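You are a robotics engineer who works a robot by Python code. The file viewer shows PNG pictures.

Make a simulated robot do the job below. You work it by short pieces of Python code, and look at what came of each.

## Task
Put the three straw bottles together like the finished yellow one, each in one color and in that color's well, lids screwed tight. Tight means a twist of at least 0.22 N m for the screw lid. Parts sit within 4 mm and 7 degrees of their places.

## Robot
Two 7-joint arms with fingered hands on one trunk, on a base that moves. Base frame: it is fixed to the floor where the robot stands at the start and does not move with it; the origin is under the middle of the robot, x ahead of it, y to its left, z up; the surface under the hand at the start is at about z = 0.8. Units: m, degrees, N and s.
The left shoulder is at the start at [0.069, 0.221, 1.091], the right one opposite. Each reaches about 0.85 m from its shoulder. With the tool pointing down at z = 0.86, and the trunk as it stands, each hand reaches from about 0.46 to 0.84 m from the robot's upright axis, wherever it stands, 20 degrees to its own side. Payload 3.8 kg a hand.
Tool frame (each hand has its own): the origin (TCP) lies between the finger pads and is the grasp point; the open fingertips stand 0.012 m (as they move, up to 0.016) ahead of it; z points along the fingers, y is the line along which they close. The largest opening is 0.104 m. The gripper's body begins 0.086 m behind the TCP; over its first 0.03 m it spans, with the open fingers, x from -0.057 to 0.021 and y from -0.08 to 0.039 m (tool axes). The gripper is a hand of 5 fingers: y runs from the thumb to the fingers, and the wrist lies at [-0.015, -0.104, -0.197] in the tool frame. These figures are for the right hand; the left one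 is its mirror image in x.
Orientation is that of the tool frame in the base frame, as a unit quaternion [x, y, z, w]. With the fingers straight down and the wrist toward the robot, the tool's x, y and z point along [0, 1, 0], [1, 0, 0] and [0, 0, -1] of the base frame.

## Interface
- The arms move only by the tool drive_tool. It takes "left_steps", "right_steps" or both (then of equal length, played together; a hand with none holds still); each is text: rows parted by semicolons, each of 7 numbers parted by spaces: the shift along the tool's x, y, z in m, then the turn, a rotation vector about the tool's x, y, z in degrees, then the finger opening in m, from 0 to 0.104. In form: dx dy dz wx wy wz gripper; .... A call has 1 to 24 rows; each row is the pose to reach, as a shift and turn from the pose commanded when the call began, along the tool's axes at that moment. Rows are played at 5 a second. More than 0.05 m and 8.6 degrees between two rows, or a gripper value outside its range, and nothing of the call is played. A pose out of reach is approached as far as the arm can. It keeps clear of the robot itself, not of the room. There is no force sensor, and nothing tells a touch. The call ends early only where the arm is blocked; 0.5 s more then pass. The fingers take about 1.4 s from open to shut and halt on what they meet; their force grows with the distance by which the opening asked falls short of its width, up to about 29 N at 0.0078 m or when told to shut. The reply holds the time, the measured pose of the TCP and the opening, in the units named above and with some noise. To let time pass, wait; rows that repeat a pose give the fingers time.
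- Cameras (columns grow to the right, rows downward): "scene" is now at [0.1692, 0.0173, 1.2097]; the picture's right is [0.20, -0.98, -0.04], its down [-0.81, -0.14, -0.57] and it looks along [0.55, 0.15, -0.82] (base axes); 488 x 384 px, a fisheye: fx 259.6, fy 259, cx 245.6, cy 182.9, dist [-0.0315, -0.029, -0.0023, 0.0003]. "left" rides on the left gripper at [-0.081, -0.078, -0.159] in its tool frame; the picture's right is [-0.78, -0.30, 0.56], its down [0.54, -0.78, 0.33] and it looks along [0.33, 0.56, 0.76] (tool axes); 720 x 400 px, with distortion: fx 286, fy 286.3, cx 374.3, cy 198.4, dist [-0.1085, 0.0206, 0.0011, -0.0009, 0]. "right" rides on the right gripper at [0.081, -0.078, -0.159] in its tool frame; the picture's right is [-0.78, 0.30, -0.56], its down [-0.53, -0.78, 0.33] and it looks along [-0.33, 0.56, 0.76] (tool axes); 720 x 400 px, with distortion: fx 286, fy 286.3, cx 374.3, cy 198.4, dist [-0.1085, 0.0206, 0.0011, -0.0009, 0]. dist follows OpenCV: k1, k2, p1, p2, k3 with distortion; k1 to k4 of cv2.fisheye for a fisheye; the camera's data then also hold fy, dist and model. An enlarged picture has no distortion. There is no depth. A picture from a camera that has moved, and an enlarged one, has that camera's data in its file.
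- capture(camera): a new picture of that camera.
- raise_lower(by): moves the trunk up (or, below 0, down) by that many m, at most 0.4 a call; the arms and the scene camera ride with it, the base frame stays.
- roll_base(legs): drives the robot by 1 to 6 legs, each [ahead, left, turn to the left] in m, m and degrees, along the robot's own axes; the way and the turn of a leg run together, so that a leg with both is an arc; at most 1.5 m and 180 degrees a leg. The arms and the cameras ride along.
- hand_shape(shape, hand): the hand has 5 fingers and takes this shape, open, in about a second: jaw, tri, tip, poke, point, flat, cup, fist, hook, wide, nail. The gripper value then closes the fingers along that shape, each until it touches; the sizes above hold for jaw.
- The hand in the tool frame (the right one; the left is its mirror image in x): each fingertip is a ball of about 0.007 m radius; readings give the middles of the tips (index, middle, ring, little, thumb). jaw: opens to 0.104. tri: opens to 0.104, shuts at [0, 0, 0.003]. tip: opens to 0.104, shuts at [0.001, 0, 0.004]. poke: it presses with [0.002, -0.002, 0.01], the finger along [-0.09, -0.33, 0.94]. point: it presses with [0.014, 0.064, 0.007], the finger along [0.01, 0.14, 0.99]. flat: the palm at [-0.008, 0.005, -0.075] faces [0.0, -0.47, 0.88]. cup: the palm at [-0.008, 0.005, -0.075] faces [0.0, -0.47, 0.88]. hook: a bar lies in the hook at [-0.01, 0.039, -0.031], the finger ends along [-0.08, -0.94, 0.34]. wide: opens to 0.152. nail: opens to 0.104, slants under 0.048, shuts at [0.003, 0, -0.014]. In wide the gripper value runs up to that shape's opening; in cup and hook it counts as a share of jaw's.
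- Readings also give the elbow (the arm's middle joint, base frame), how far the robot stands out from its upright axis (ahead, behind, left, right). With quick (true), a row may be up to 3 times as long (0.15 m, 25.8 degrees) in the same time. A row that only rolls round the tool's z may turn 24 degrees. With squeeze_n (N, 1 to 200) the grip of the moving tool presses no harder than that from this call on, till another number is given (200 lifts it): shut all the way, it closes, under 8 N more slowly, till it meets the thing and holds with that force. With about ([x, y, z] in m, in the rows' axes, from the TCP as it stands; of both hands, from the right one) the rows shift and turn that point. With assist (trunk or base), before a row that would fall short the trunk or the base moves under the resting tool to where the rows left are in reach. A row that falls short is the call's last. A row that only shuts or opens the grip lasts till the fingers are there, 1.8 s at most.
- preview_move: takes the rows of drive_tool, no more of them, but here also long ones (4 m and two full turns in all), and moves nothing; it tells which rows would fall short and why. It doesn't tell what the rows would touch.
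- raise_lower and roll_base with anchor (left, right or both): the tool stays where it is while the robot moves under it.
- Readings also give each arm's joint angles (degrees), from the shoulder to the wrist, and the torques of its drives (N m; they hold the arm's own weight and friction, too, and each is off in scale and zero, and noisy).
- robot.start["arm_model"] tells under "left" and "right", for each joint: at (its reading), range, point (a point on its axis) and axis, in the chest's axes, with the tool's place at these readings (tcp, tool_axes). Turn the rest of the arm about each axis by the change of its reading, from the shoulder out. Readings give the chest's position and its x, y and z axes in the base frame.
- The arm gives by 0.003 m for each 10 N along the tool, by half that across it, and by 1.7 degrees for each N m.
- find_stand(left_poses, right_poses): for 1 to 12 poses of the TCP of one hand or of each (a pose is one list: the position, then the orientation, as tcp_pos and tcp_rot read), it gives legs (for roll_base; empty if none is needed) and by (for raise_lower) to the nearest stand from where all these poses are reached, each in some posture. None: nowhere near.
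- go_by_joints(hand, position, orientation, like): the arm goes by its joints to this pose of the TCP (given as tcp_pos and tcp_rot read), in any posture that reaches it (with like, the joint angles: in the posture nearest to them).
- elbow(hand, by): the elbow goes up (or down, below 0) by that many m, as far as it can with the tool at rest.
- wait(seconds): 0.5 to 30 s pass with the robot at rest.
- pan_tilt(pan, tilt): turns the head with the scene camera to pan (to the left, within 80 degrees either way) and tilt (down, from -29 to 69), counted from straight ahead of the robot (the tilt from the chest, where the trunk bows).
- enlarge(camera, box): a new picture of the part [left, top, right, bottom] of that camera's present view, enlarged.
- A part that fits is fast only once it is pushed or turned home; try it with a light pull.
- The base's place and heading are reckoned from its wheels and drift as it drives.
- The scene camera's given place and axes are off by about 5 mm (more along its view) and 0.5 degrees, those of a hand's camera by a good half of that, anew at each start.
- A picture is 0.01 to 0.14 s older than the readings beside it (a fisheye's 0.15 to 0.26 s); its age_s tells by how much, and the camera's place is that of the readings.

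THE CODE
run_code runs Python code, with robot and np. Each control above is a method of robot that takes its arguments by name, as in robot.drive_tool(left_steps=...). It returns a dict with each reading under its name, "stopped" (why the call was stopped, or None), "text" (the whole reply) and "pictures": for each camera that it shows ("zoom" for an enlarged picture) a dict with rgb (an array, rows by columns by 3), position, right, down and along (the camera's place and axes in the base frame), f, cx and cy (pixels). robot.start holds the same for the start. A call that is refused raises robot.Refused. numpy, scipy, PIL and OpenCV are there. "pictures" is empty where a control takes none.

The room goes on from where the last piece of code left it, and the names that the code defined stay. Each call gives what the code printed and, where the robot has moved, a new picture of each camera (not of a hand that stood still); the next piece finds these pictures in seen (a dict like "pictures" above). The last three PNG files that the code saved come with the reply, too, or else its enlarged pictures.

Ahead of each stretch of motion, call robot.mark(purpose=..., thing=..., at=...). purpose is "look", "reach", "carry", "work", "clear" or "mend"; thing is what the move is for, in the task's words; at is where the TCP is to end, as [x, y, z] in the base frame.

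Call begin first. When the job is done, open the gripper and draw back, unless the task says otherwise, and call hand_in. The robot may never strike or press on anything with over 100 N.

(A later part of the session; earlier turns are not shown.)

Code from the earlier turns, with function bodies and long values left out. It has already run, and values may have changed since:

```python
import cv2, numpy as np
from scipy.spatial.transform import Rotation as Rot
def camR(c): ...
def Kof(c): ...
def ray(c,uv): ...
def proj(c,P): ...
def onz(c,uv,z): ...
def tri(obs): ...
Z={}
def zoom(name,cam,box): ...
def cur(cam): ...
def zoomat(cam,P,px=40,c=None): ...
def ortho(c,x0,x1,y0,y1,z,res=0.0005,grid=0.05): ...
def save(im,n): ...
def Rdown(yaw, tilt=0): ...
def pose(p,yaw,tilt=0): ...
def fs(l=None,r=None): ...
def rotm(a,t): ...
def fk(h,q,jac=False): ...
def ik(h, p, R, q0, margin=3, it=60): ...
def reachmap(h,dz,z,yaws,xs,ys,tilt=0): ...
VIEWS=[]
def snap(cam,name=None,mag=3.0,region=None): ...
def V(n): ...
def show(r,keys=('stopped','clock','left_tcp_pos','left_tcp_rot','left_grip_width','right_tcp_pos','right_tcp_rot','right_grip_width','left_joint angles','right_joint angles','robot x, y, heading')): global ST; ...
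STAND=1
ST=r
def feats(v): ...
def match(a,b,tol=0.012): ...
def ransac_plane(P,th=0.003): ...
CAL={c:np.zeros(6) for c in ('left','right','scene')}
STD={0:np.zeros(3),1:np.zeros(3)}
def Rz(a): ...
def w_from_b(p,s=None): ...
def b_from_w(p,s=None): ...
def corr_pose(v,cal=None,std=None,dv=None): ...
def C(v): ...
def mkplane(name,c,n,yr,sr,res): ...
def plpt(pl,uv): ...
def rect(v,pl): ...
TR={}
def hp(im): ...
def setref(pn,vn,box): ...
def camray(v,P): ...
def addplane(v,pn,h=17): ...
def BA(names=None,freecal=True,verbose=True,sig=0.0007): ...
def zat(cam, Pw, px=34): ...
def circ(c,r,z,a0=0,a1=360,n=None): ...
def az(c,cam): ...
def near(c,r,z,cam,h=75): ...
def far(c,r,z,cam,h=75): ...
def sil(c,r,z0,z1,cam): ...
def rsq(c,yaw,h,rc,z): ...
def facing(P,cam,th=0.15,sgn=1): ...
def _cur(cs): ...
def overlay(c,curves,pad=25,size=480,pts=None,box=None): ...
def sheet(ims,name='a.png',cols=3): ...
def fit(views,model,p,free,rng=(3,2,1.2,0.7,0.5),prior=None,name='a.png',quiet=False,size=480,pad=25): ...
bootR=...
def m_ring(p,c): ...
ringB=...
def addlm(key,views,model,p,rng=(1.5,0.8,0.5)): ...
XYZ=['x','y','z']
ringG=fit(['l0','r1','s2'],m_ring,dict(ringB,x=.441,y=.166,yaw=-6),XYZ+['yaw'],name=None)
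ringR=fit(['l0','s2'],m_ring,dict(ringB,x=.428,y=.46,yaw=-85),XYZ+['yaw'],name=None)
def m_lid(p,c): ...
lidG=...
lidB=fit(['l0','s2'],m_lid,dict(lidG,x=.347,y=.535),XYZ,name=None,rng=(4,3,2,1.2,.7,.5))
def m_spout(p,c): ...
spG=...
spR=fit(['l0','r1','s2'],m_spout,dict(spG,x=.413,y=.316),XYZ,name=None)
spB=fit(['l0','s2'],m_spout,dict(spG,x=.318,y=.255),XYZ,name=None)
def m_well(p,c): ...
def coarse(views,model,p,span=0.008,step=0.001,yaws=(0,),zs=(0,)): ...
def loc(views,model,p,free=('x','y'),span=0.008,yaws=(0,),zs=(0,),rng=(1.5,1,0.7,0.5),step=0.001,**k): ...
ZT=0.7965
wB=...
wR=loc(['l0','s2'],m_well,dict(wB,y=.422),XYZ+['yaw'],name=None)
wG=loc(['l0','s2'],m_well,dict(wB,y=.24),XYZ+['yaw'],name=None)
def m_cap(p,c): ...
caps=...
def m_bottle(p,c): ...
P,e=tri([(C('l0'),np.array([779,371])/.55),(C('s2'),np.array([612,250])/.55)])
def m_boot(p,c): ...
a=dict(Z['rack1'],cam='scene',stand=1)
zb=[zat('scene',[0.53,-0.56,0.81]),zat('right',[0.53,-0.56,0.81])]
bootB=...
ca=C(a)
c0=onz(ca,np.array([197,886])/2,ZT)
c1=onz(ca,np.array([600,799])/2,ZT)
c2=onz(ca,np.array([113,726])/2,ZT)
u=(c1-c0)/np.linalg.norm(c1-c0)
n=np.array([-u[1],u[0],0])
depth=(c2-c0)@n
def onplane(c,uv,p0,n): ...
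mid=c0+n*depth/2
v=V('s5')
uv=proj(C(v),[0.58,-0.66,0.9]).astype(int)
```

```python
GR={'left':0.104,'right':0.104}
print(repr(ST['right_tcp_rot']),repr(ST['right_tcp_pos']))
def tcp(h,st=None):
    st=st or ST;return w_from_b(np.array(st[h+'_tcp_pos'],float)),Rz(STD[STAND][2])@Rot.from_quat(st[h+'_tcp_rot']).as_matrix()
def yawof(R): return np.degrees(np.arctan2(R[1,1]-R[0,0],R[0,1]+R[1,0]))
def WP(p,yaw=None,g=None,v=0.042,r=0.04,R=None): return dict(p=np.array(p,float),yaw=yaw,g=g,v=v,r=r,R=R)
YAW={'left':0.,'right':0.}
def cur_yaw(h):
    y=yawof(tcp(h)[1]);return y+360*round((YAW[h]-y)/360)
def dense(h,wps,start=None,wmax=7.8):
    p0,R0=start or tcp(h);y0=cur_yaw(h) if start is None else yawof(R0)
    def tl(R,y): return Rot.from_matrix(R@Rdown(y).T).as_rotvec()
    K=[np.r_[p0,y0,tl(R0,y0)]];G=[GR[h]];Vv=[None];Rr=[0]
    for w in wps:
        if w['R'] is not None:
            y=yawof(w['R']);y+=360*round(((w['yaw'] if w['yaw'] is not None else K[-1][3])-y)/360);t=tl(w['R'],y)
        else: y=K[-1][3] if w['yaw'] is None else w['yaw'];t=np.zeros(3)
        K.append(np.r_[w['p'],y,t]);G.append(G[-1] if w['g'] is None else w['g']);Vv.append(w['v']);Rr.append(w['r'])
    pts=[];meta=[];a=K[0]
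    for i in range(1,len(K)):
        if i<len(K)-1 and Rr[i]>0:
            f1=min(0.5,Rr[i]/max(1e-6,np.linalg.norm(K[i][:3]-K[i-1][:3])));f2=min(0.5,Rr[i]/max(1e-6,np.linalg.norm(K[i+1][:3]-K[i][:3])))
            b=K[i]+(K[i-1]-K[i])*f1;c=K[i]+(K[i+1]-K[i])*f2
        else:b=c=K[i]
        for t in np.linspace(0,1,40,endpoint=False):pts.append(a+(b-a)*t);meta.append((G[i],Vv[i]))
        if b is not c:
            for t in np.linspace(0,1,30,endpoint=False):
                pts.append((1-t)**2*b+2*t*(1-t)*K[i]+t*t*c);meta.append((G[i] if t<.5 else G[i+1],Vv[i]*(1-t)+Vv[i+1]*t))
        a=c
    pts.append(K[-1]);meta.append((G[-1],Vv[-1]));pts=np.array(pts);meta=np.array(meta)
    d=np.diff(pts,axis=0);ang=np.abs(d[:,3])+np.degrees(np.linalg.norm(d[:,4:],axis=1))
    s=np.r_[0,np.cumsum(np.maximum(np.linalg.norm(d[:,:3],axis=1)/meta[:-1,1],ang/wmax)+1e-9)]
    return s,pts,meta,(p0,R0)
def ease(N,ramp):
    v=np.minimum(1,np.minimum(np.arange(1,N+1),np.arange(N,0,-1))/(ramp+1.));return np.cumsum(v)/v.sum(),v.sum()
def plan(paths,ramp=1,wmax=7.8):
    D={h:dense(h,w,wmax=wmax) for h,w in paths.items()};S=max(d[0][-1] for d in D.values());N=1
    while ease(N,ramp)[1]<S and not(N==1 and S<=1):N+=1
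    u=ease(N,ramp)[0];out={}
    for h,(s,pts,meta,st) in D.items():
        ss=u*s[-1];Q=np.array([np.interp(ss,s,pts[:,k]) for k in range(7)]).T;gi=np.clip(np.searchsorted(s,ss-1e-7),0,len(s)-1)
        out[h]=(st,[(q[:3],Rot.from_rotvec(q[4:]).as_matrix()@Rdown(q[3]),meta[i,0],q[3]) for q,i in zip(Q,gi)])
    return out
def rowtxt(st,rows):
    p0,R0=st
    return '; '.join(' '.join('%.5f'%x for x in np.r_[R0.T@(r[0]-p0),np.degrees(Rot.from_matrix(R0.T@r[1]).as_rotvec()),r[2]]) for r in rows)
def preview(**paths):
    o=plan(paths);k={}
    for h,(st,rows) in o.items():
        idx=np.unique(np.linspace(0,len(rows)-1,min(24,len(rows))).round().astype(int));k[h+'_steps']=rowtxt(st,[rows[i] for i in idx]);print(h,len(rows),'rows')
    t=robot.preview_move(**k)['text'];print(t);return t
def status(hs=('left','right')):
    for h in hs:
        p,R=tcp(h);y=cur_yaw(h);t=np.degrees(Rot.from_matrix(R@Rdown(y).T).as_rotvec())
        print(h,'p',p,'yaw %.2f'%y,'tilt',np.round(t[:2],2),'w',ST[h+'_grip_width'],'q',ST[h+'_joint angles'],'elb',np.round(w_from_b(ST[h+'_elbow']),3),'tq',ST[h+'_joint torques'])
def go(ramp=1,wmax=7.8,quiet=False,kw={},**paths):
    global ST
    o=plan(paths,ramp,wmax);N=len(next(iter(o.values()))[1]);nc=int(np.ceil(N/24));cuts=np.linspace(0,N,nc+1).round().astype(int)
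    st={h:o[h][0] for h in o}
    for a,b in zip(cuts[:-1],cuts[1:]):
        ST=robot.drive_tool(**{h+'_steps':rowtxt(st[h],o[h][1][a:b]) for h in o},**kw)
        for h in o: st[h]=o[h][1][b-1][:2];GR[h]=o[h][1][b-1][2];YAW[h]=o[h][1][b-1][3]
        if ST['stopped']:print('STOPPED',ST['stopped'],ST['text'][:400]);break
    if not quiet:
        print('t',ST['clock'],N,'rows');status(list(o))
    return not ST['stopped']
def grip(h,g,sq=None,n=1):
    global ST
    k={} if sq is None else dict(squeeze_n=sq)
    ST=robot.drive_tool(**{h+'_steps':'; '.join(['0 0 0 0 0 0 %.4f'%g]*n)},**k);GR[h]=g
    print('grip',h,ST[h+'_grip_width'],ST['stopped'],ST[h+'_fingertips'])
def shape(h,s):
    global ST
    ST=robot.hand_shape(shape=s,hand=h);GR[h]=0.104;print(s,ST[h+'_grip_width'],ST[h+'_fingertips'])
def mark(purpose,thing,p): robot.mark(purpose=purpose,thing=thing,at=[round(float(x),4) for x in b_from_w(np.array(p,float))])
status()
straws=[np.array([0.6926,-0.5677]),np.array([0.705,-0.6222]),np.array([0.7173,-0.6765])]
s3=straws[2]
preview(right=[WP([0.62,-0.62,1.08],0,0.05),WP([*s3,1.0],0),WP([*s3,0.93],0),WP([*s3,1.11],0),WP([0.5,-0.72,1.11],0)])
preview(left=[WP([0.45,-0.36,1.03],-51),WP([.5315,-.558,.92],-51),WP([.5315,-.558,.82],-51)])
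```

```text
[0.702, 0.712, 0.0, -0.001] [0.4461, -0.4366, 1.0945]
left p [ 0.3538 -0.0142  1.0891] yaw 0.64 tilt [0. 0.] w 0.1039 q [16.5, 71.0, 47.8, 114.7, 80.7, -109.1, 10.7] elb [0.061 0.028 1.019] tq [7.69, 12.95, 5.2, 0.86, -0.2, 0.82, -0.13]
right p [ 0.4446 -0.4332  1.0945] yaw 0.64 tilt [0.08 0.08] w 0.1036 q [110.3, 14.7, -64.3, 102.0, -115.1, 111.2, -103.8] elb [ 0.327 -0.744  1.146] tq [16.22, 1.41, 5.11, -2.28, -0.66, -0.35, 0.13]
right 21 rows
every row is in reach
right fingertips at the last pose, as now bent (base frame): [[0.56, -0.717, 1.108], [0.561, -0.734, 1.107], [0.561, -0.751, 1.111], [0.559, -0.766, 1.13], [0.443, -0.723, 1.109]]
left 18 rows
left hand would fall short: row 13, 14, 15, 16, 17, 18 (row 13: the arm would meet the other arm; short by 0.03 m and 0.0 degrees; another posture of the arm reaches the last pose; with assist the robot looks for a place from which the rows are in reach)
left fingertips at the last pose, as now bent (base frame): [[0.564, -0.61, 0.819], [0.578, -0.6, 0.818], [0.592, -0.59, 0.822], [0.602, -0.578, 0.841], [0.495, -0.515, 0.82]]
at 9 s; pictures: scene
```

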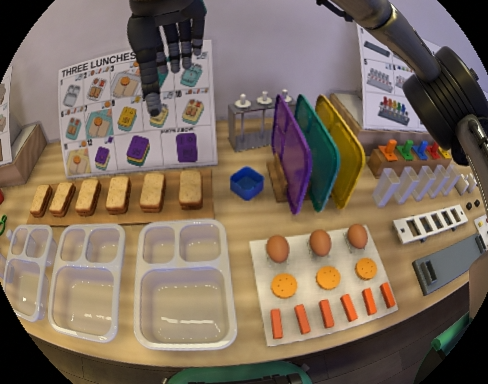

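```python
mark('reach','straw',[*s3,1.0])
shape('right','tri')
go(right=[WP([0.62,-0.63,1.07],0,0.05,r=0.08),WP([*s3,1.0],0)],left=[WP([0.44,-0.33,1.02],-45,0.085)])
print(ST['right_fingertips'])
def snaps(cams,planes='AB',ba=True,**k):
    out=[]
    for cam in cams:
        v=snap(cam);out.append(v);print(v['name'],[addplane(v,p) for p in planes])
    if ba:BA(**k)
    return out
vs=snaps(('left','right','scene'))
for v in vs: save(cv2.resize(v['rgb'],None,fx=0.5,fy=0.5,interpolation=cv2.INTER_AREA),v['cam']+'.png')
```

```text
tri 0.1022 [[0.0081, 0.0581, 0.0027], [-0.0092, 0.0589, 0.0038], [-0.0255, -0.0084, -0.0511], [-0.0359, -0.0096, -0.0555], [-0.0002, -0.0589, 0.0017]]
t 12.3 11 rows
right p [ 0.7218 -0.6774  1.0018] yaw 0.24 tilt [-0.    0.32] w 0.0496 q [106.7, 26.6, -75.9, 51.5, -112.2, 71.7, -154.6] elb [ 0.318 -0.8    1.116] tq [21.4, 0.94, 3.93, -0.08, -0.22, -0.83, 0.2]
left p [ 0.4414 -0.3315  1.0212] yaw -44.88 tilt [0.17 0.19] w 0.0855 q [-11.2, 125.9, 37.9, 120.0, 122.3, -44.9, 1.3] elb [ 0.133 -0.026  1.251] tq [13.56, 5.12, 6.2, -4.3, -0.09, 0.94, -0.04]
[[0.009, 0.0324, 0.0039], [-0.0093, 0.0323, 0.0044], [-0.0249, -0.0072, -0.0558], [-0.0355, -0.009, -0.0615], [0.0005, -0.0329, 0.0029]]
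l6 [0, 35]
r7 [0, 4]
s8 [0, 71]
left t mm [-0.5314 -0.2265 -3.7955] r deg [-0.1127  0.2714 -0.0416]
right t mm [ 0.2123  1.6805 -0.2356] r deg [0.2808 0.0624 0.2464]
scene t mm [1.9878 0.4276 3.6872] r deg [0.2887 0.2025 0.3254]
stand 1 [-0.3502  8.5267] -0.12514773650796493
l0 64 med mrad 0.04 [-0.01  0.1  -0.18] [-0.003  0.003  0.007]
r1 40 med mrad 0.08 [-0.08 -0.07  0.09] [ 0.013  0.012 -0.026]
s2 99 med mrad 0.06 [0.13 0.02 0.07] [-0.006  0.015  0.032]
l3 77 med mrad 0.07 [-0.14 -0.1  -0.07] [ 0.003 -0.02  -0.023]
r4 89 med mrad 0.05 [-0.01  0.11 -0.02] [-0.01  -0.014  0.033]
s5 70 med mrad 0.08 [-0.25 -0.   -0.18] [ 0.012 -0.033 -0.043]
l6 35 med mrad 0.09 [0.15 0.   0.21] [-0.002  0.021  0.015]
r7 4 med mrad 0.30 [ 0.09 -0.02 -0.07] [-0.     0.002 -0.004]
s8 71 med mrad 0.05 [ 0.13 -0.02  0.11] [-0.004  0.018  0.012]
at 12 s; pictures: scene, right, left, left.png, right.png, scene.png
```

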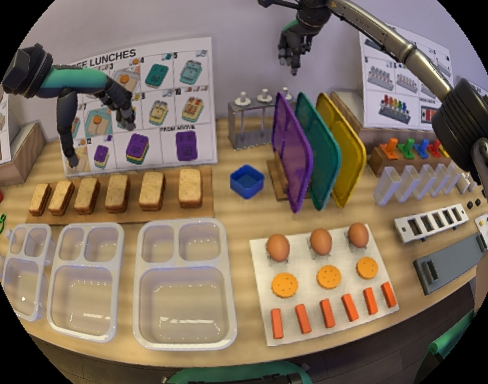

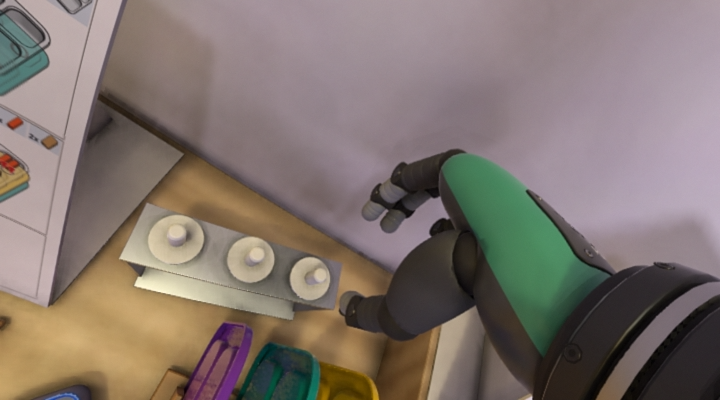

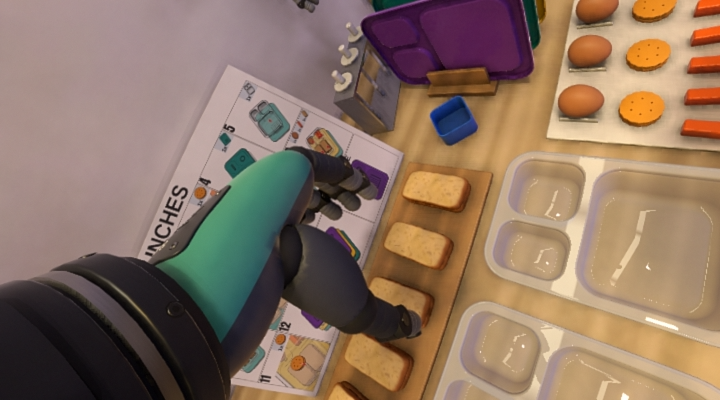

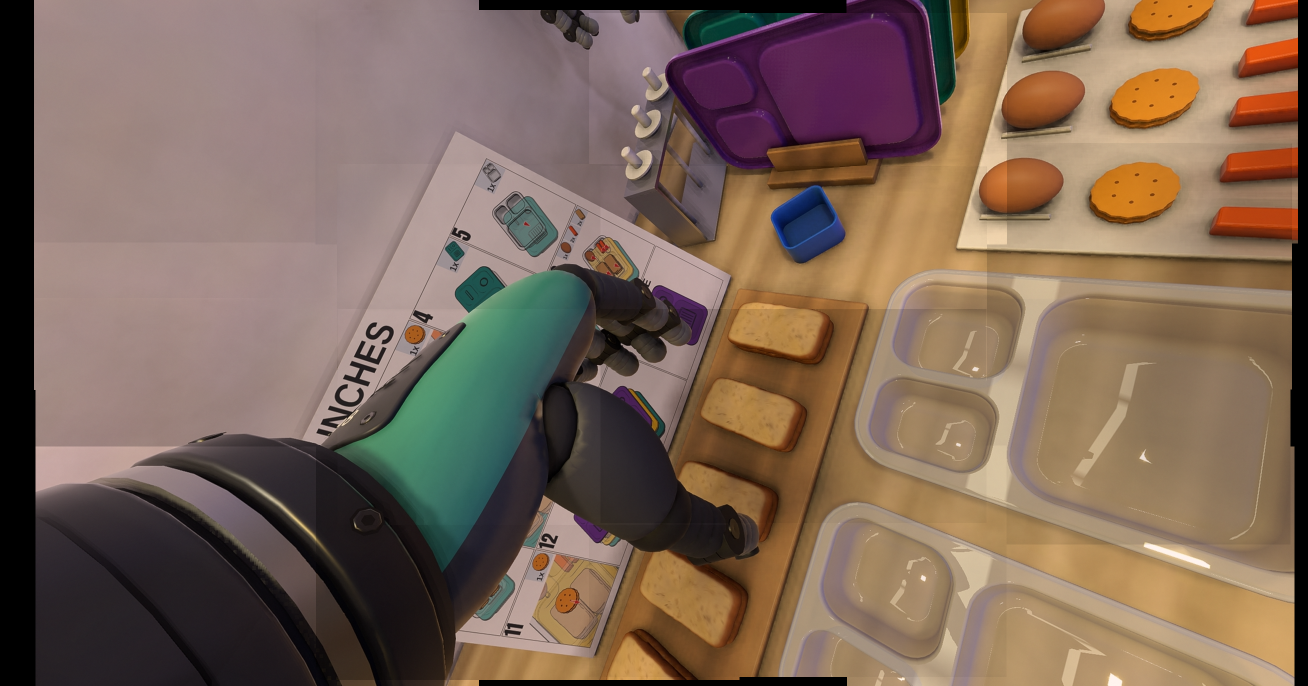

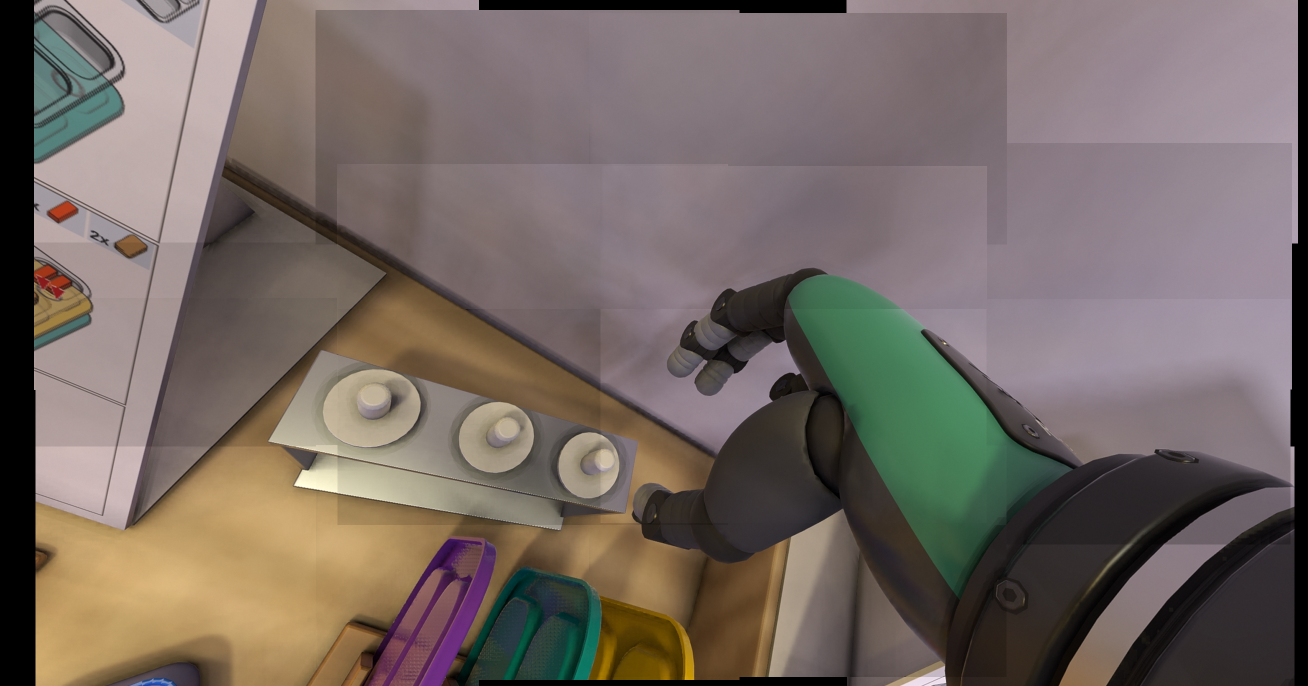

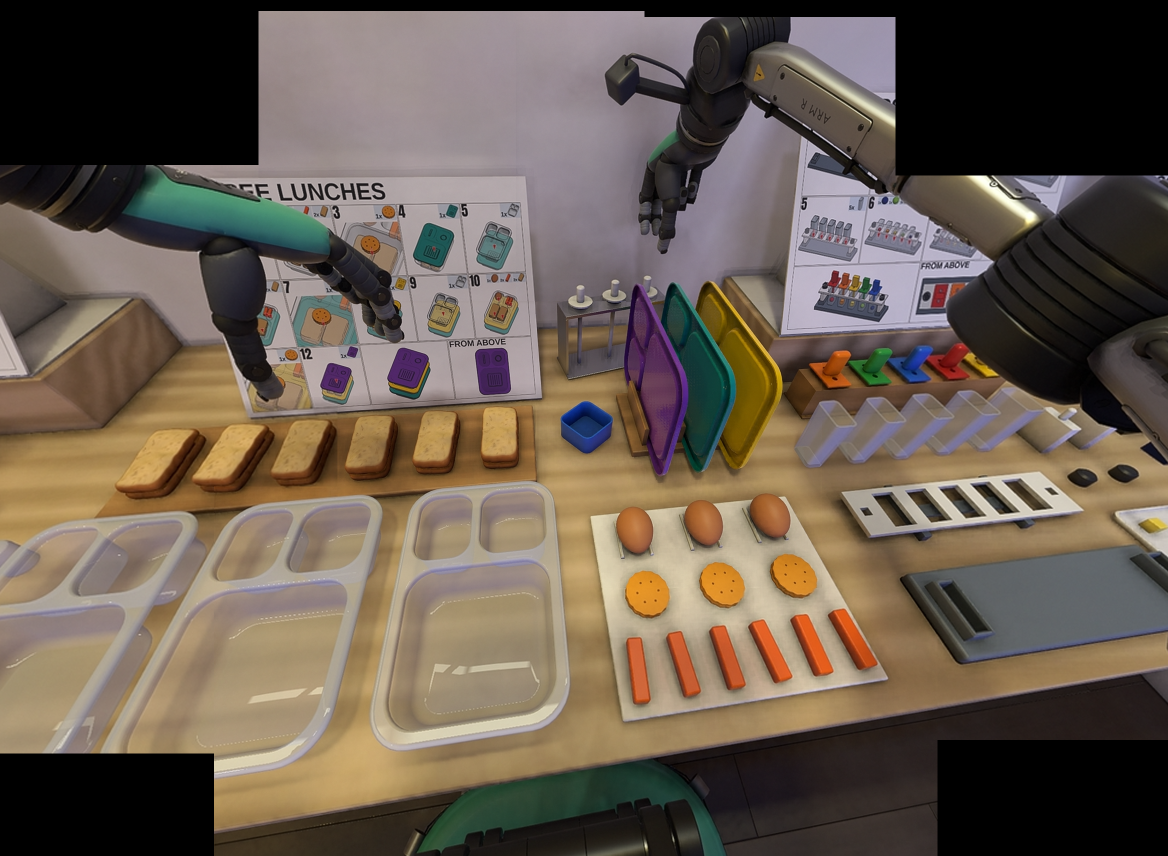

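```python
MOUNT={}
def est_mount():
    ps=[];Rs=[];M=np.diag([-1,1,1.])
    for h in('left','right'):
        c=robot.start['pictures'][h];Rt=Rot.from_quat(robot.start[h+'_tcp_rot']).as_matrix()
        p=Rt.T@(c['position']-np.array(robot.start[h+'_tcp_pos']));R=Rt.T@camR(c)
        if h=='left':p=M@p;R=M@R@M
        print(h,p,R.T.ravel());ps.append(p);Rs.append(R)
    p=np.mean(ps,0);R=Rot.from_matrix(Rs).mean().as_matrix();MOUNT['right']=(p,R);MOUNT['left']=(M@p,M@R@M)
est_mount()
def tcp_of(v):
    pm,Rm=MOUNT[v['cam']];R=Rot.from_matrix(camR(v)).as_matrix()@Rm.T;p=v['position']-R@pm
    return w_from_b(p,v['stand']),Rz(STD[v['stand']][2])@R
for h,n in(('left','l6'),('right','r7')):
    p,R=tcp_of(V(n));p2,R2=tcp(h);print(h,p,p2,np.degrees(Rot.from_matrix(R@R2.T).as_rotvec()))
def m_straw(p,c):
    xy=np.array([p['x'],p['y']]);z=p['z']
    return [far(xy,p['rd'],z,c,80) if p.get('nofar') is None else circ(xy,p['rd'],z,az(xy,c)+70,az(xy,c)+130),near(xy,p['rd'],z,c,80),far(xy,p['rs']-.0008,z+p['Hs'],c,60)]+sil(xy,p['rs'],z+.003,z+p['Hs']-.003,c)
sts=[]
for s in straws:
    sts.append(loc(['r7','l6','s8'],m_straw,dict(x=s[0],y=s[1],z=.917,Hs=.023,rd=.019,rs=.0062),XYZ+['Hs','rd','rs'],zs=(-.002,0,.002),span=0.006,name=None))
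sheet(sum([s['_ims'] for s in sts],[]))
```

```text
left [ 0.0791 -0.0781 -0.1608] [-0.7769  0.2976 -0.5548 -0.5352 -0.7764  0.3331 -0.3315  0.5557  0.7624]
right [ 0.0812 -0.0762 -0.1593] [-0.7775  0.2938 -0.556  -0.5322 -0.7786  0.3327 -0.3352  0.5546  0.7616]
left [ 0.4394 -0.3265  1.0204] [ 0.4415 -0.3273  1.0212] [-0.1431 -0.1505 -0.0863]
right [ 0.722  -0.6702  1.0003] [ 0.7222 -0.6731  1.0018] [ 0.0135 -0.0924  0.0995]
{'x': 0.6897, 'y': -0.562, 'z': 0.9208, 'Hs': 0.0221, 'rd': 0.0185, 'rs': 0.006} n 256 med mm 0.18
{'x': 0.7046, 'y': -0.616, 'z': 0.92, 'Hs': 0.0223, 'rd': 0.0183, 'rs': 0.0059} n 233 med mm 0.17
{'x': 0.7139, 'y': -0.6703, 'z': 0.9194, 'Hs': 0.0223, 'rd': 0.0184, 'rs': 0.006} n 214 med mm 0.14
at 12 s; pictures: a.png
```

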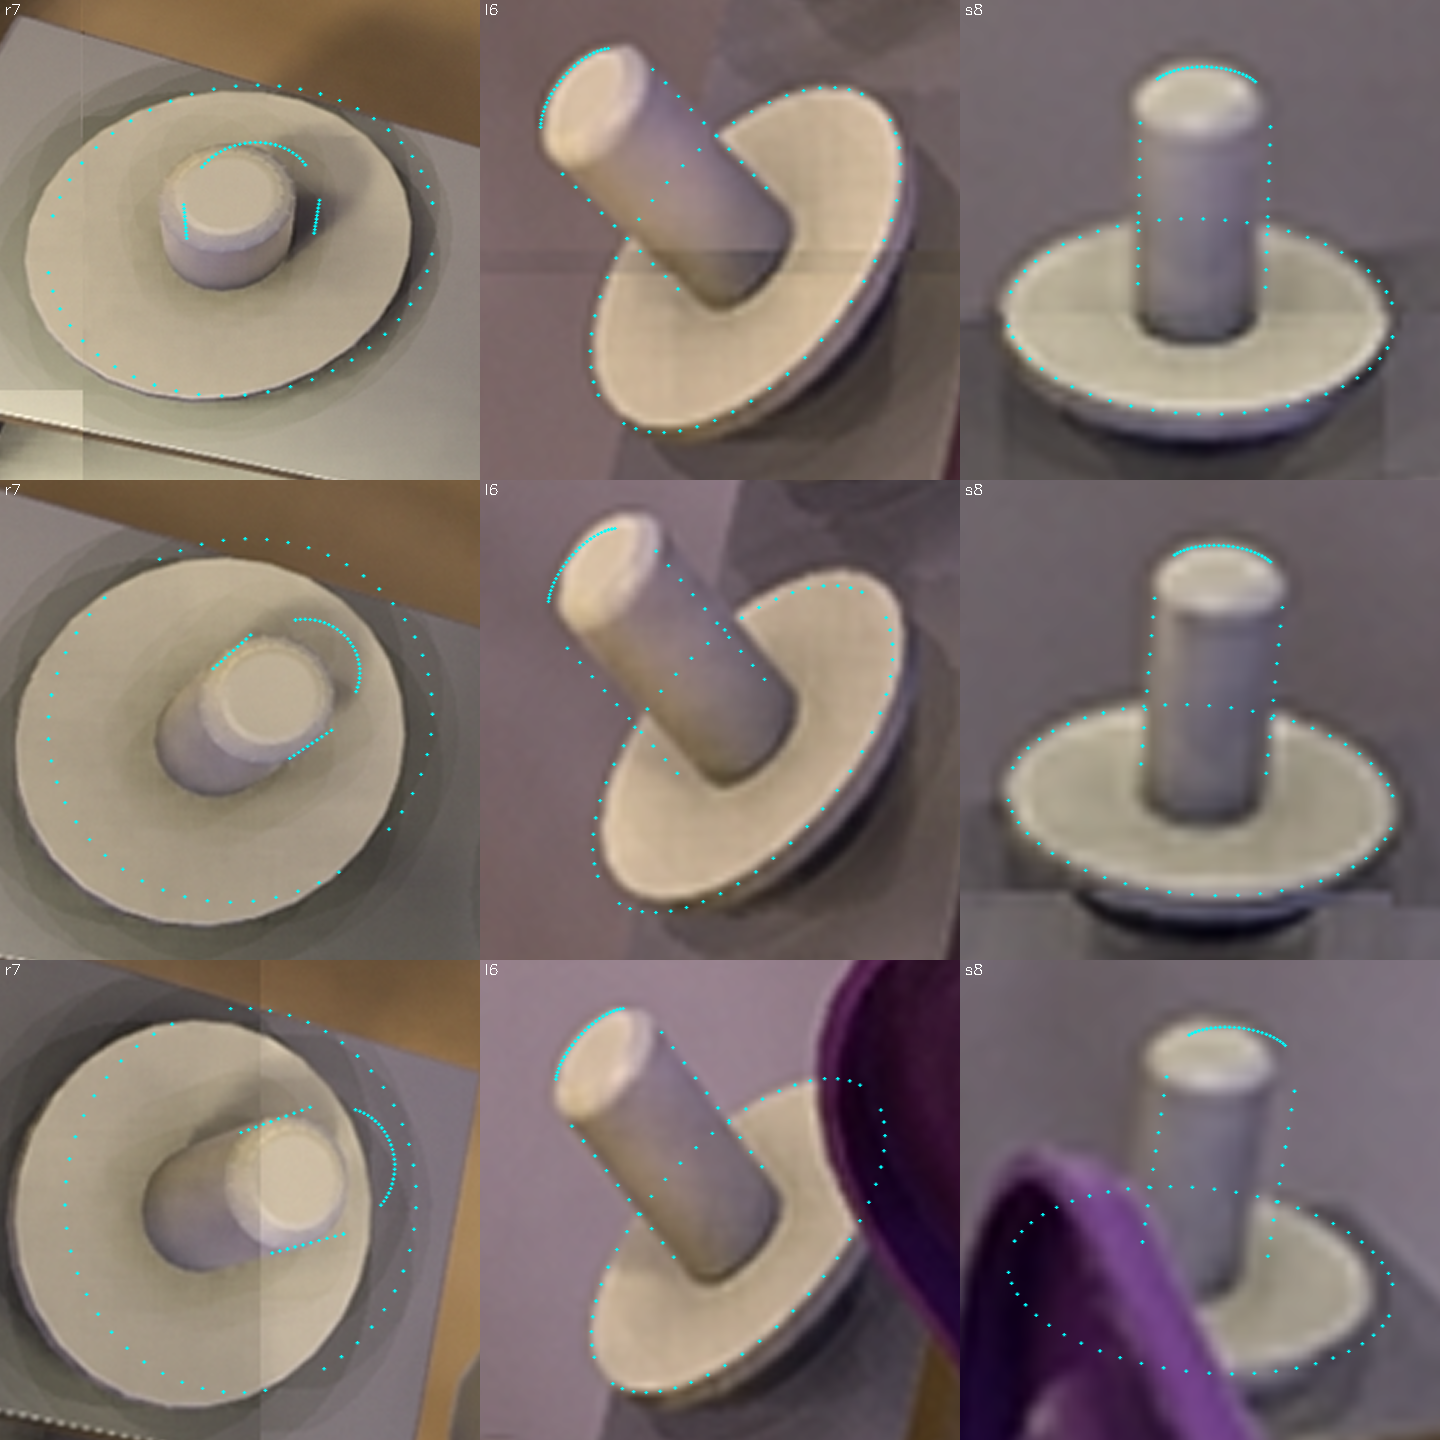

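```python
print(ST['pictures'].keys())
def mnt(h,c,st):
    Rt=Rot.from_quat(st[h+'_tcp_rot']).as_matrix();return Rt.T@(c['position']-np.array(st[h+'_tcp_pos'])),(Rt.T@camR(c)).T.ravel()
for h,n in(('left','l6'),('right','r7')):
    print(h,'start',mnt(h,robot.start['pictures'][h],robot.start))
    print(h,'start/l0',mnt(h,V('l0' if h=='left' else 'r1'),robot.start))
    if h in ST['pictures']:print(h,'same',mnt(h,ST['pictures'][h],ST))
    print(h,'later',mnt(h,V(n),ST))
    print([cur(h)['position'] for _ in range(3)])
def addlm(key,views,model,p,rng=(1.2,0.8,0.5),span=0.004,out=None):
    for n in views:
        v=V(n) if isinstance(n,str) else n
        q=loc([v],model,p,['x','y'],span=span,rng=rng,name=None,quiet=True,size=300)
        if out is not None:out+=q['_ims']
        TR.setdefault(('obj',key),{})[v['name']]=camray(v,[q['x'],q['y'],q['z']+q.get('H',0)])[0]
        print(key,v['name'],'%.2f %.2f'%((q['x']-p['x'])*1e3,(q['y']-p['y'])*1e3),end='; ')
    print()
o=[]
for i in(0,1):addlm('straw%d'%i,['r7','l6','s8','s5'],m_straw,sts[i],out=o)
addlm('straw2',['r7','l6'],m_straw,sts[2],out=o)
addlm('bootB',['r4','s5','s8','l6'],m_boot,bootB,span=0.006,out=o)
sheet(o,cols=4)
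BA()
```

```text
dict_keys([])
left start (array([-0.0791, -0.0781, -0.1608]), array([-0.7769, -0.2976,  0.5548,  0.5352, -0.7764,  0.3331,  0.3315,  0.5557,  0.7624]))
left start/l0 (array([-0.0791, -0.0782, -0.1608]), array([-0.7769, -0.2976,  0.5548,  0.5352, -0.7763,  0.3331,  0.3315,  0.5558,  0.7624]))
left later (array([-0.0809, -0.08  , -0.1589]), array([-0.7767, -0.2949,  0.5566,  0.5349, -0.7754,  0.3357,  0.3326,  0.5584,  0.76  ]))
[array([ 0.3294, -0.3366,  1.1805]), array([ 0.3294, -0.3366,  1.1805]), array([ 0.3294, -0.3366,  1.1805])]
right start (array([ 0.0812, -0.0762, -0.1593]), array([-0.7775,  0.2938, -0.556 , -0.5322, -0.7786,  0.3327, -0.3352,  0.5546,  0.7616]))
right start/l0 (array([ 0.0812, -0.0762, -0.1593]), array([-0.7775,  0.2938, -0.5561, -0.5322, -0.7785,  0.3328, -0.3351,  0.5546,  0.7616]))
right later (array([ 0.0828, -0.0777, -0.1585]), array([-0.7768,  0.2962, -0.5557, -0.535 , -0.7759,  0.3343, -0.3322,  0.557 ,  0.7612]))
[array([ 0.6466, -0.5977,  1.1607]), array([ 0.6466, -0.5977,  1.1607]), array([ 0.6466, -0.5977,  1.1607])]
straw0 r7 -1.65 1.42; straw0 l6 -0.16 -0.12; straw0 s8 0.13 0.54; straw0 s5 -0.05 0.68; 
straw1 r7 -3.12 1.45; straw1 l6 -0.72 -1.44; straw1 s8 -0.02 0.02; straw1 s5 -0.30 0.22; 
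straw2 r7 -3.48 4.12; straw2 l6 0.01 0.01; 
bootB r4 -1.34 3.23; bootB s5 2.08 5.39; bootB s8 1.83 5.39; bootB l6 -0.16 2.69; 
left t mm [-0.6615 -0.0378 -3.93  ] r deg [-0.1864  0.27   -0.0822]
right t mm [ 0.1099  1.3201 -0.4425] r deg [0.2724 0.0033 0.1874]
scene t mm [1.9231 0.1733 3.6952] r deg [0.2516 0.1436 0.287 ]
stand 1 [0.1861 8.6762] -0.1312134700037671
l0 64 med mrad 0.04 [-0.03  0.11 -0.21] [-0.002  0.001  0.01 ]
r1 40 med mrad 0.09 [-0.14 -0.05  0.14] [ 0.014  0.014 -0.033]
s2 99 med mrad 0.06 [0.16 0.   0.03] [-0.002  0.019  0.036]
l3 77 med mrad 0.08 [-0.18 -0.1  -0.07] [ 0.002 -0.025 -0.02 ]
r4 89 med mrad 0.05 [-0.05  0.1   0.02] [-0.008 -0.019  0.033]
s5 72 med mrad 0.07 [-0.27  0.02 -0.18] [ 0.01  -0.034 -0.044]
l6 39 med mrad 0.09 [ 0.2  -0.01  0.24] [-0.003  0.027  0.009]
r7 7 med mrad 0.22 [ 0.19 -0.04 -0.16] [-0.004  0.005  0.002]
s8 74 med mrad 0.05 [ 0.12 -0.02  0.15] [-0.007  0.016  0.009]
at 12 s; pictures: a.png
```

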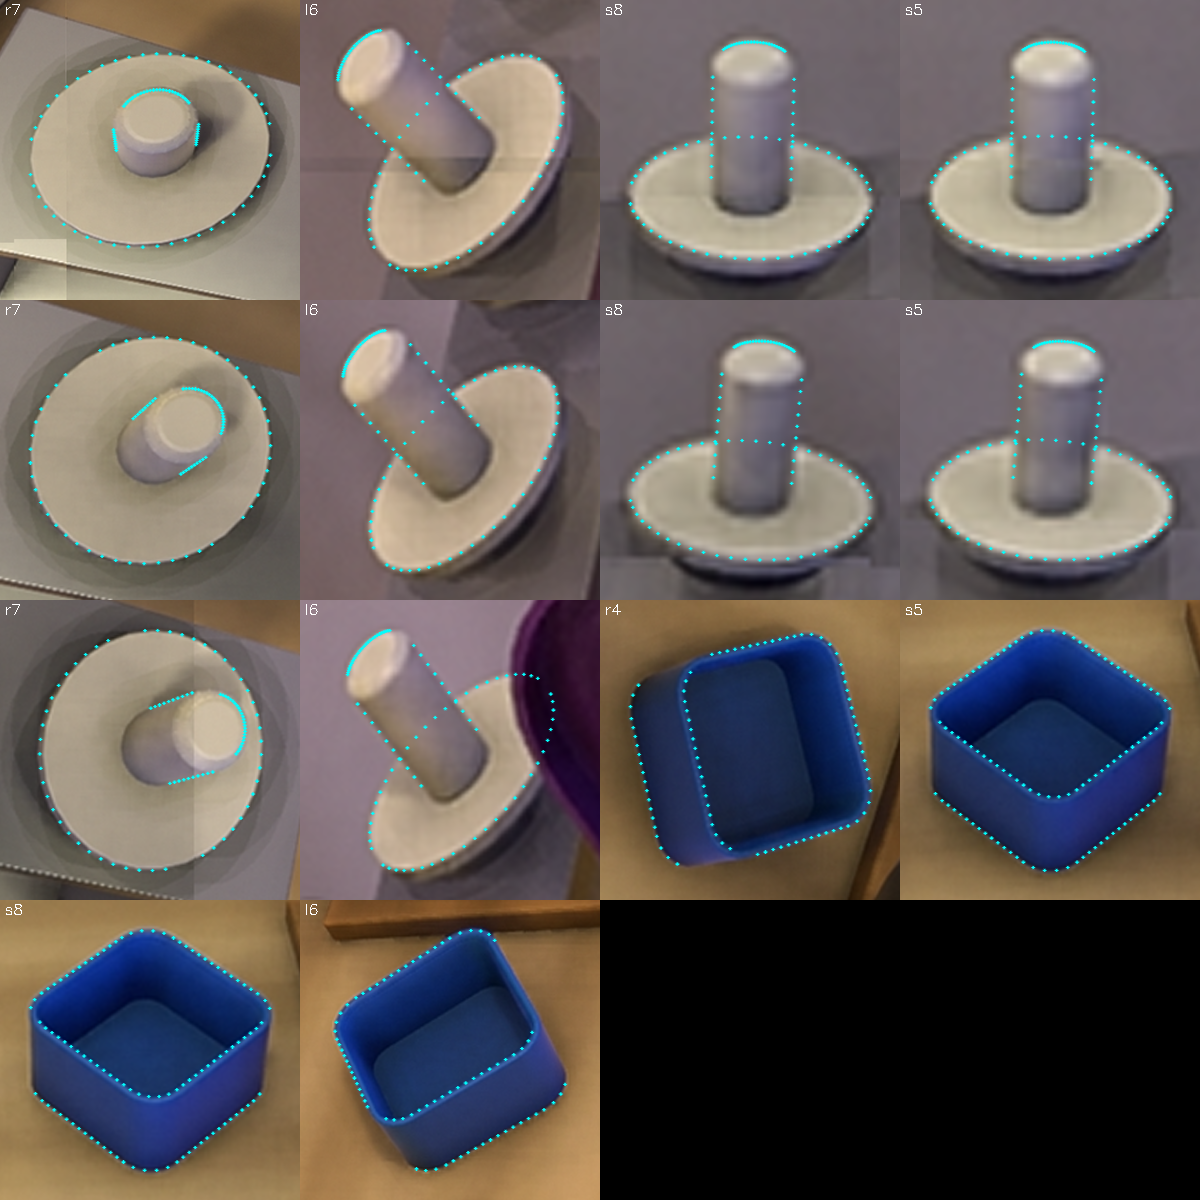

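```python
Rm=MOUNT['right'][1];M_=np.diag([-1,1,1.]);pm=np.array([0.081,-0.078,-0.159]);MOUNT={'right':(pm,Rm),'left':(M_@pm,M_@Rm@M_)}
RD={'l0':(robot.start['left_tcp_pos'],robot.start['left_tcp_rot']),'r1':(robot.start['right_tcp_pos'],robot.start['right_tcp_rot']),
'l3':([0.3541,-0.0179,1.0891],[0.702,0.712,0,0]),'r4':([0.4461,-0.4366,1.0945],[0.702,0.712,0,-0.001]),'l6':(ST['left_tcp_pos'],ST['left_tcp_rot']),'r7':(ST['right_tcp_pos'],ST['right_tcp_rot'])}
import copy
def state(): return copy.deepcopy((CAL,STD,[(v['position'],v.get('dv',np.zeros(6))) for v in VIEWS]))
def restore(s):
    CAL.update(copy.deepcopy(s[0]));STD.update(copy.deepcopy(s[1]))
    for v,(p,d) in zip(VIEWS,s[2]):v['position']=p.copy();v['dv']=d.copy()
s_=state()
for n,(p,q) in RD.items():
    v=V(n);R=Rot.from_matrix(camR(v)).as_matrix()@MOUNT[v['cam']][1].T
    new=np.array(p)+R@MOUNT[v['cam']][0];print(n,(new-v['position'])*1e3,np.degrees((Rot.from_quat(q)*Rot.from_matrix(R).inv()).as_rotvec()));v['position']=new
BA();restore(s_)
for h,n in(('left','l6'),('right','r7')):
    p,R=fk(h,ST[h+'_joint angles']);CR=np.array(ST['chest axes']).T
    print(h,'fk',CR@p+ST['chest position'],'read',ST[h+'_tcp_pos'],'cam',b_from_w(tcp_of(V(n))[0]))
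print(ST['chest position'],ST['chest axes'],ST['robot x, y, heading'],V('s5')['position'],V('s8')['position'],V('s5')['along'],V('s8')['along'])
```

```text
l0 [ 0.0228 -1.6297 -1.7498] [ 0.0418 -0.0119  0.1311]
r1 [-1.6837  0.072  -0.3797] [0.0389 0.0182 0.128 ]
l3 [ 1.2663  0.4916 -1.8974] [-0.0801 -0.013   0.1557]
r4 [-0.8326 -0.1843 -0.5626] [ 0.244   0.1062 -0.0192]
l6 [ 0.8974 -0.8777 -0.2167] [0.1428 0.1508 0.0863]
r7 [-0.6669 -2.0234  0.4337] [-0.0137  0.0924 -0.0995]
left t mm [-0.2777 -0.0527 -3.2827] r deg [-0.0098  0.3382  0.0528]
right t mm [0.7363 1.64   1.8759] r deg [0.2277 0.1208 0.3503]
scene t mm [2.5963 1.86   4.7812] r deg [0.3049 0.3051 0.4417]
stand 1 [-2.8458  7.4772] -0.11909681049969363
l0 64 med mrad 0.04 [-0.27  0.1  -0.1 ] [-0.007 -0.022 -0.002]
r1 40 med mrad 0.10 [-0.05  0.18  0.41] [-0.01   0.021 -0.041]
s2 99 med mrad 0.06 [0.04 0.14 0.12] [-0.024  0.007  0.038]
l3 77 med mrad 0.09 [-0.12 -0.36 -0.42] [ 0.042 -0.022 -0.02 ]
r4 89 med mrad 0.06 [ 0.03 -0.06 -0.21] [ 0.012 -0.016  0.039]
s5 72 med mrad 0.08 [-0.2  -0.04 -0.23] [ 0.021 -0.028 -0.044]
l6 39 med mrad 0.15 [0.39 0.26 0.49] [-0.035  0.048  0.022]
r7 7 med mrad 0.16 [ 0.03 -0.11 -0.18] [ 0.001 -0.003  0.005]
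s8 74 med mrad 0.05 [ 0.17 -0.09  0.11] [0.004 0.022 0.008]
left fk [ 0.442  -0.3351  1.0208] read [0.4426, -0.3349, 1.0212] cam [ 0.4417 -0.334   1.0214]
right fk [ 0.7235 -0.6804  1.0018] read [0.724, -0.68, 1.0018] cam [ 0.7247 -0.678   1.0014]
[0.005, -0.4831, 1.0963] [[0.9776, 0.0129, -0.2102], [-0.0132, 0.9999, 0.0], [0.2101, 0.0028, 0.9777]] [-0.0292, -0.4858, 0.7] [ 0.1522 -0.4941  1.2211] [ 0.1541 -0.4931  1.2174] [ 0.6778 -0.1052 -0.7277] [ 0.6747 -0.1056 -0.7305]
at 12 s; pictures: none, as the robot has not moved
```

```python
Rs=[]
for n,(p,q) in RD.items():
    v=V(n);R=Rot.from_quat(q).as_matrix().T@camR(v);Rs.append(R if v['cam']=='right' else M_@R@M_)
Rm=Rot.from_matrix(Rs).mean().as_matrix();MOUNT={'right':(pm,Rm),'left':(M_@pm,M_@Rm@M_)};print(Rm.T)
def tcp(h,st=None):
    c=dict(cur(h),cam=h,stand=STAND);return tcp_of(c)
def ball(P,r,c,n=24):
    d=P-c['position'];d/=np.linalg.norm(d);a=np.cross(d,[0,0,1.]);a/=np.linalg.norm(a);b=np.cross(d,a);t=np.linspace(0,2*np.pi,n,endpoint=False)
    return P+r*(np.cos(t)[:,None]*a+np.sin(t)[:,None]*b)
def tipsw(h):
    p,R=tcp(h);return p+np.array(ST[h+'_fingertips'])@R.T
ims=[]
for h in('right','left'):
    T=tipsw(h)[[0,1,4]]
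    for cam in('right','left','scene'):
        if h=='left' and cam=='right':continue
        c=C(zat(cam,T.mean(0),45 if cam==h else 34));ims.append(overlay(c,[ball(P,0.007,c) for P in T],size=640))
sheet(ims[:3],'a.png');sheet(ims[3:],'b.png')
```

```text
[[-0.7764  0.2959 -0.5565]
 [-0.5348 -0.7765  0.3333]
 [-0.3335  0.5564  0.7611]]
at 12 s; pictures: a.png, b.png
```

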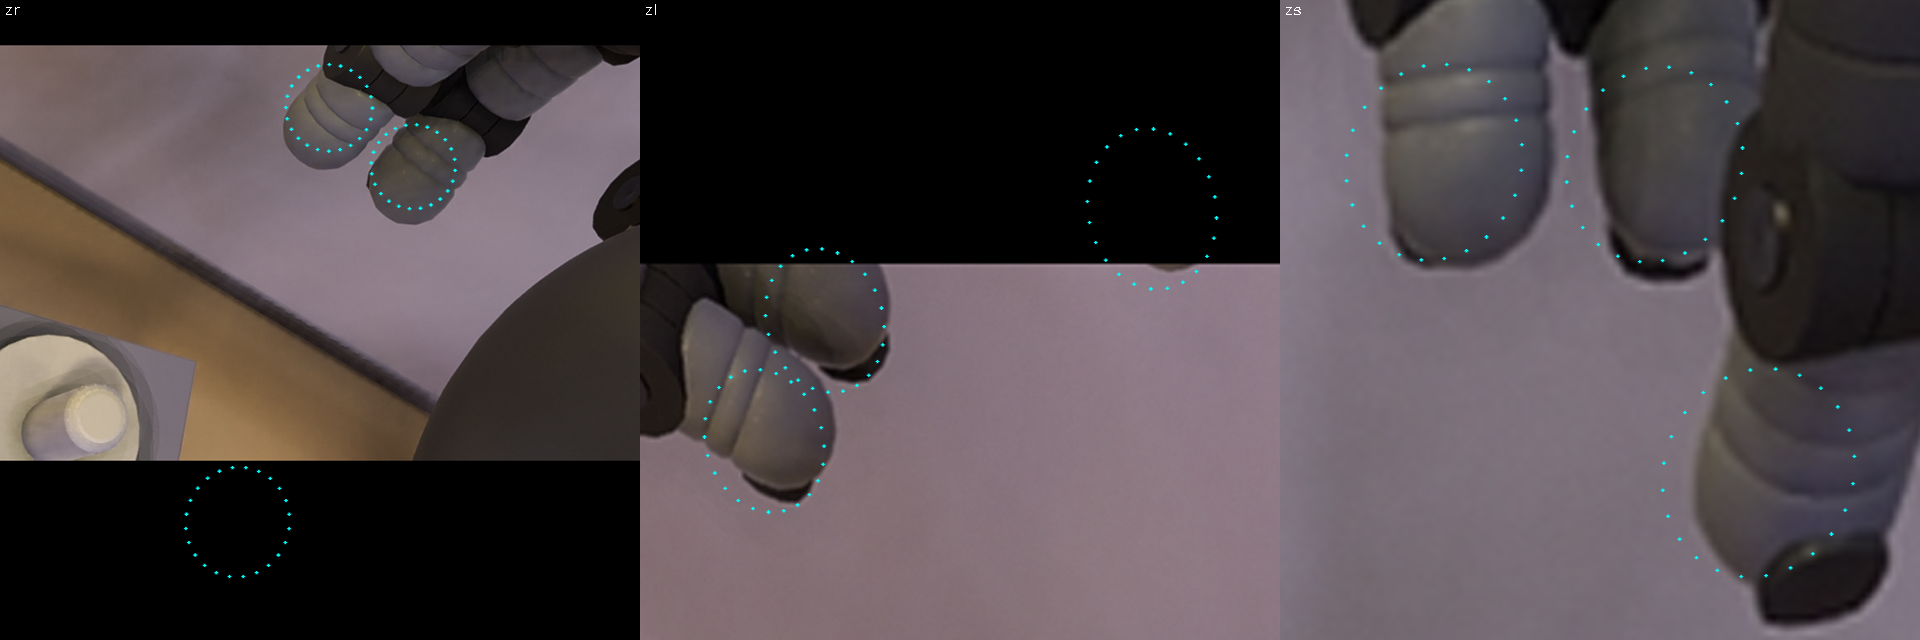

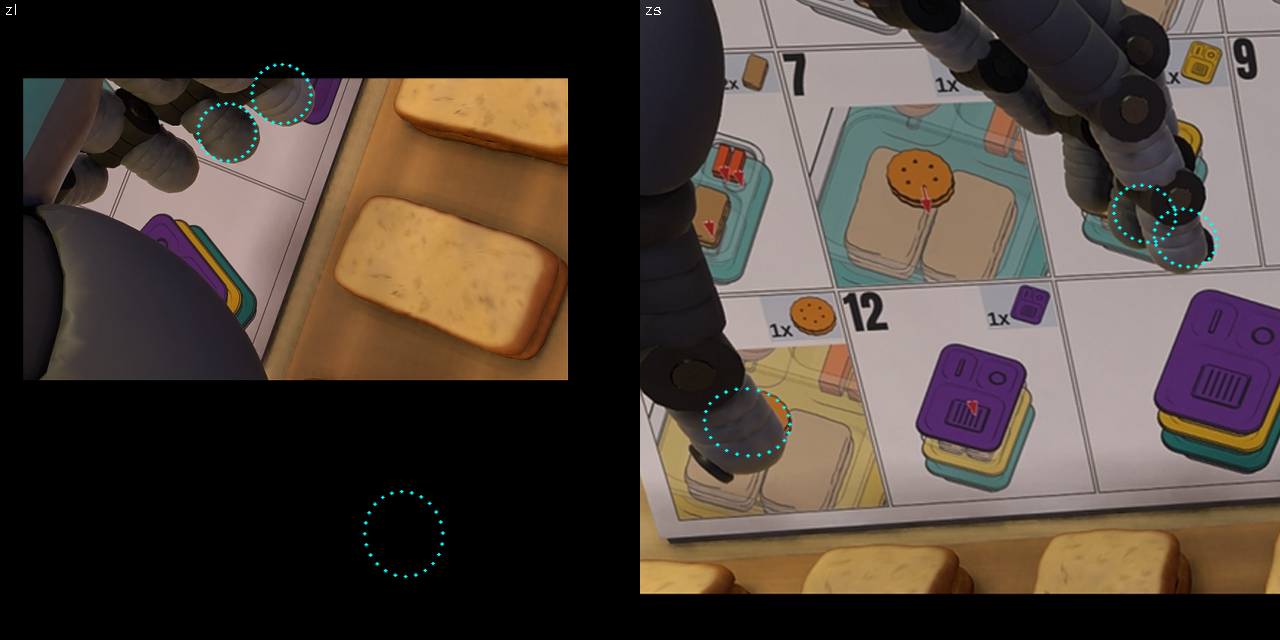

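```python
TIPOBS=[]
def tipfit(h,ids,cam=None):
    cam=cam or h;p,R=tcp(h);T=p+np.array(ST[h+'_fingertips'])@R.T;ims=[];out=[]
    for i in ids:
        z=zat(cam,T[i]);c=C(z)
        d=T[i]-c['position'];d/=np.linalg.norm(d);f=R@np.array([0,-0.45 if i<4 else 0.3,1]);a=f-d*(f@d);a/=np.linalg.norm(a);b=np.cross(d,a)
        def m(q,c_):
            t=np.radians(np.linspace(-85,85,30));return [T[i]+q['a']*a+q['b']*b+0.0069*(np.cos(t)[:,None]*a+np.sin(t)[:,None]*b)]
        q=fit([z],m,dict(a=0.001,b=0),['a','b'],rng=(3,2,1.2,.7,.5),name=None,size=300,pad=80);ims+=q['_ims'];P=T[i]+q['a']*a+q['b']*b
        print(h,i,'offset tool mm',R.T@(P-T[i])*1e3)
        if cam==h:out.append((h,np.array(ST[h+'_fingertips'][i]),camray(z,P)[0]))
    return out,ims
o1,i1=tipfit('right',[0,1,4]);o2,i2=tipfit('left',[0,1,4]);sheet(i1+i2)
```

```text
{'a': 0.0026, 'b': -0.0019} n 30 med mm 0.04
right 0 offset tool mm [-1.2834 -2.6707  1.2684]
{'a': 0.0022, 'b': -0.0017} n 30 med mm 0.05
right 1 offset tool mm [-1.0012 -2.3621  1.0633]
{'a': -0.0007, 'b': -0.0025} n 30 med mm 0.10
right 4 offset tool mm [-0.5494 -2.5185  0.45  ]
{'a': 0.0014, 'b': -0.0001} n 30 med mm 0.07
left 0 offset tool mm [-0.3616 -0.9695  0.9212]
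{'a': 0.0013, 'b': -0.0003} n 30 med mm 0.07
left 1 offset tool mm [-0.4791 -0.8574  0.936 ]
{'a': 0.0006, 'b': -0.0004} n 22 med mm 0.21
left 4 offset tool mm [-0.4814  0.5293  0.1411]
at 12 s; pictures: a.png
```

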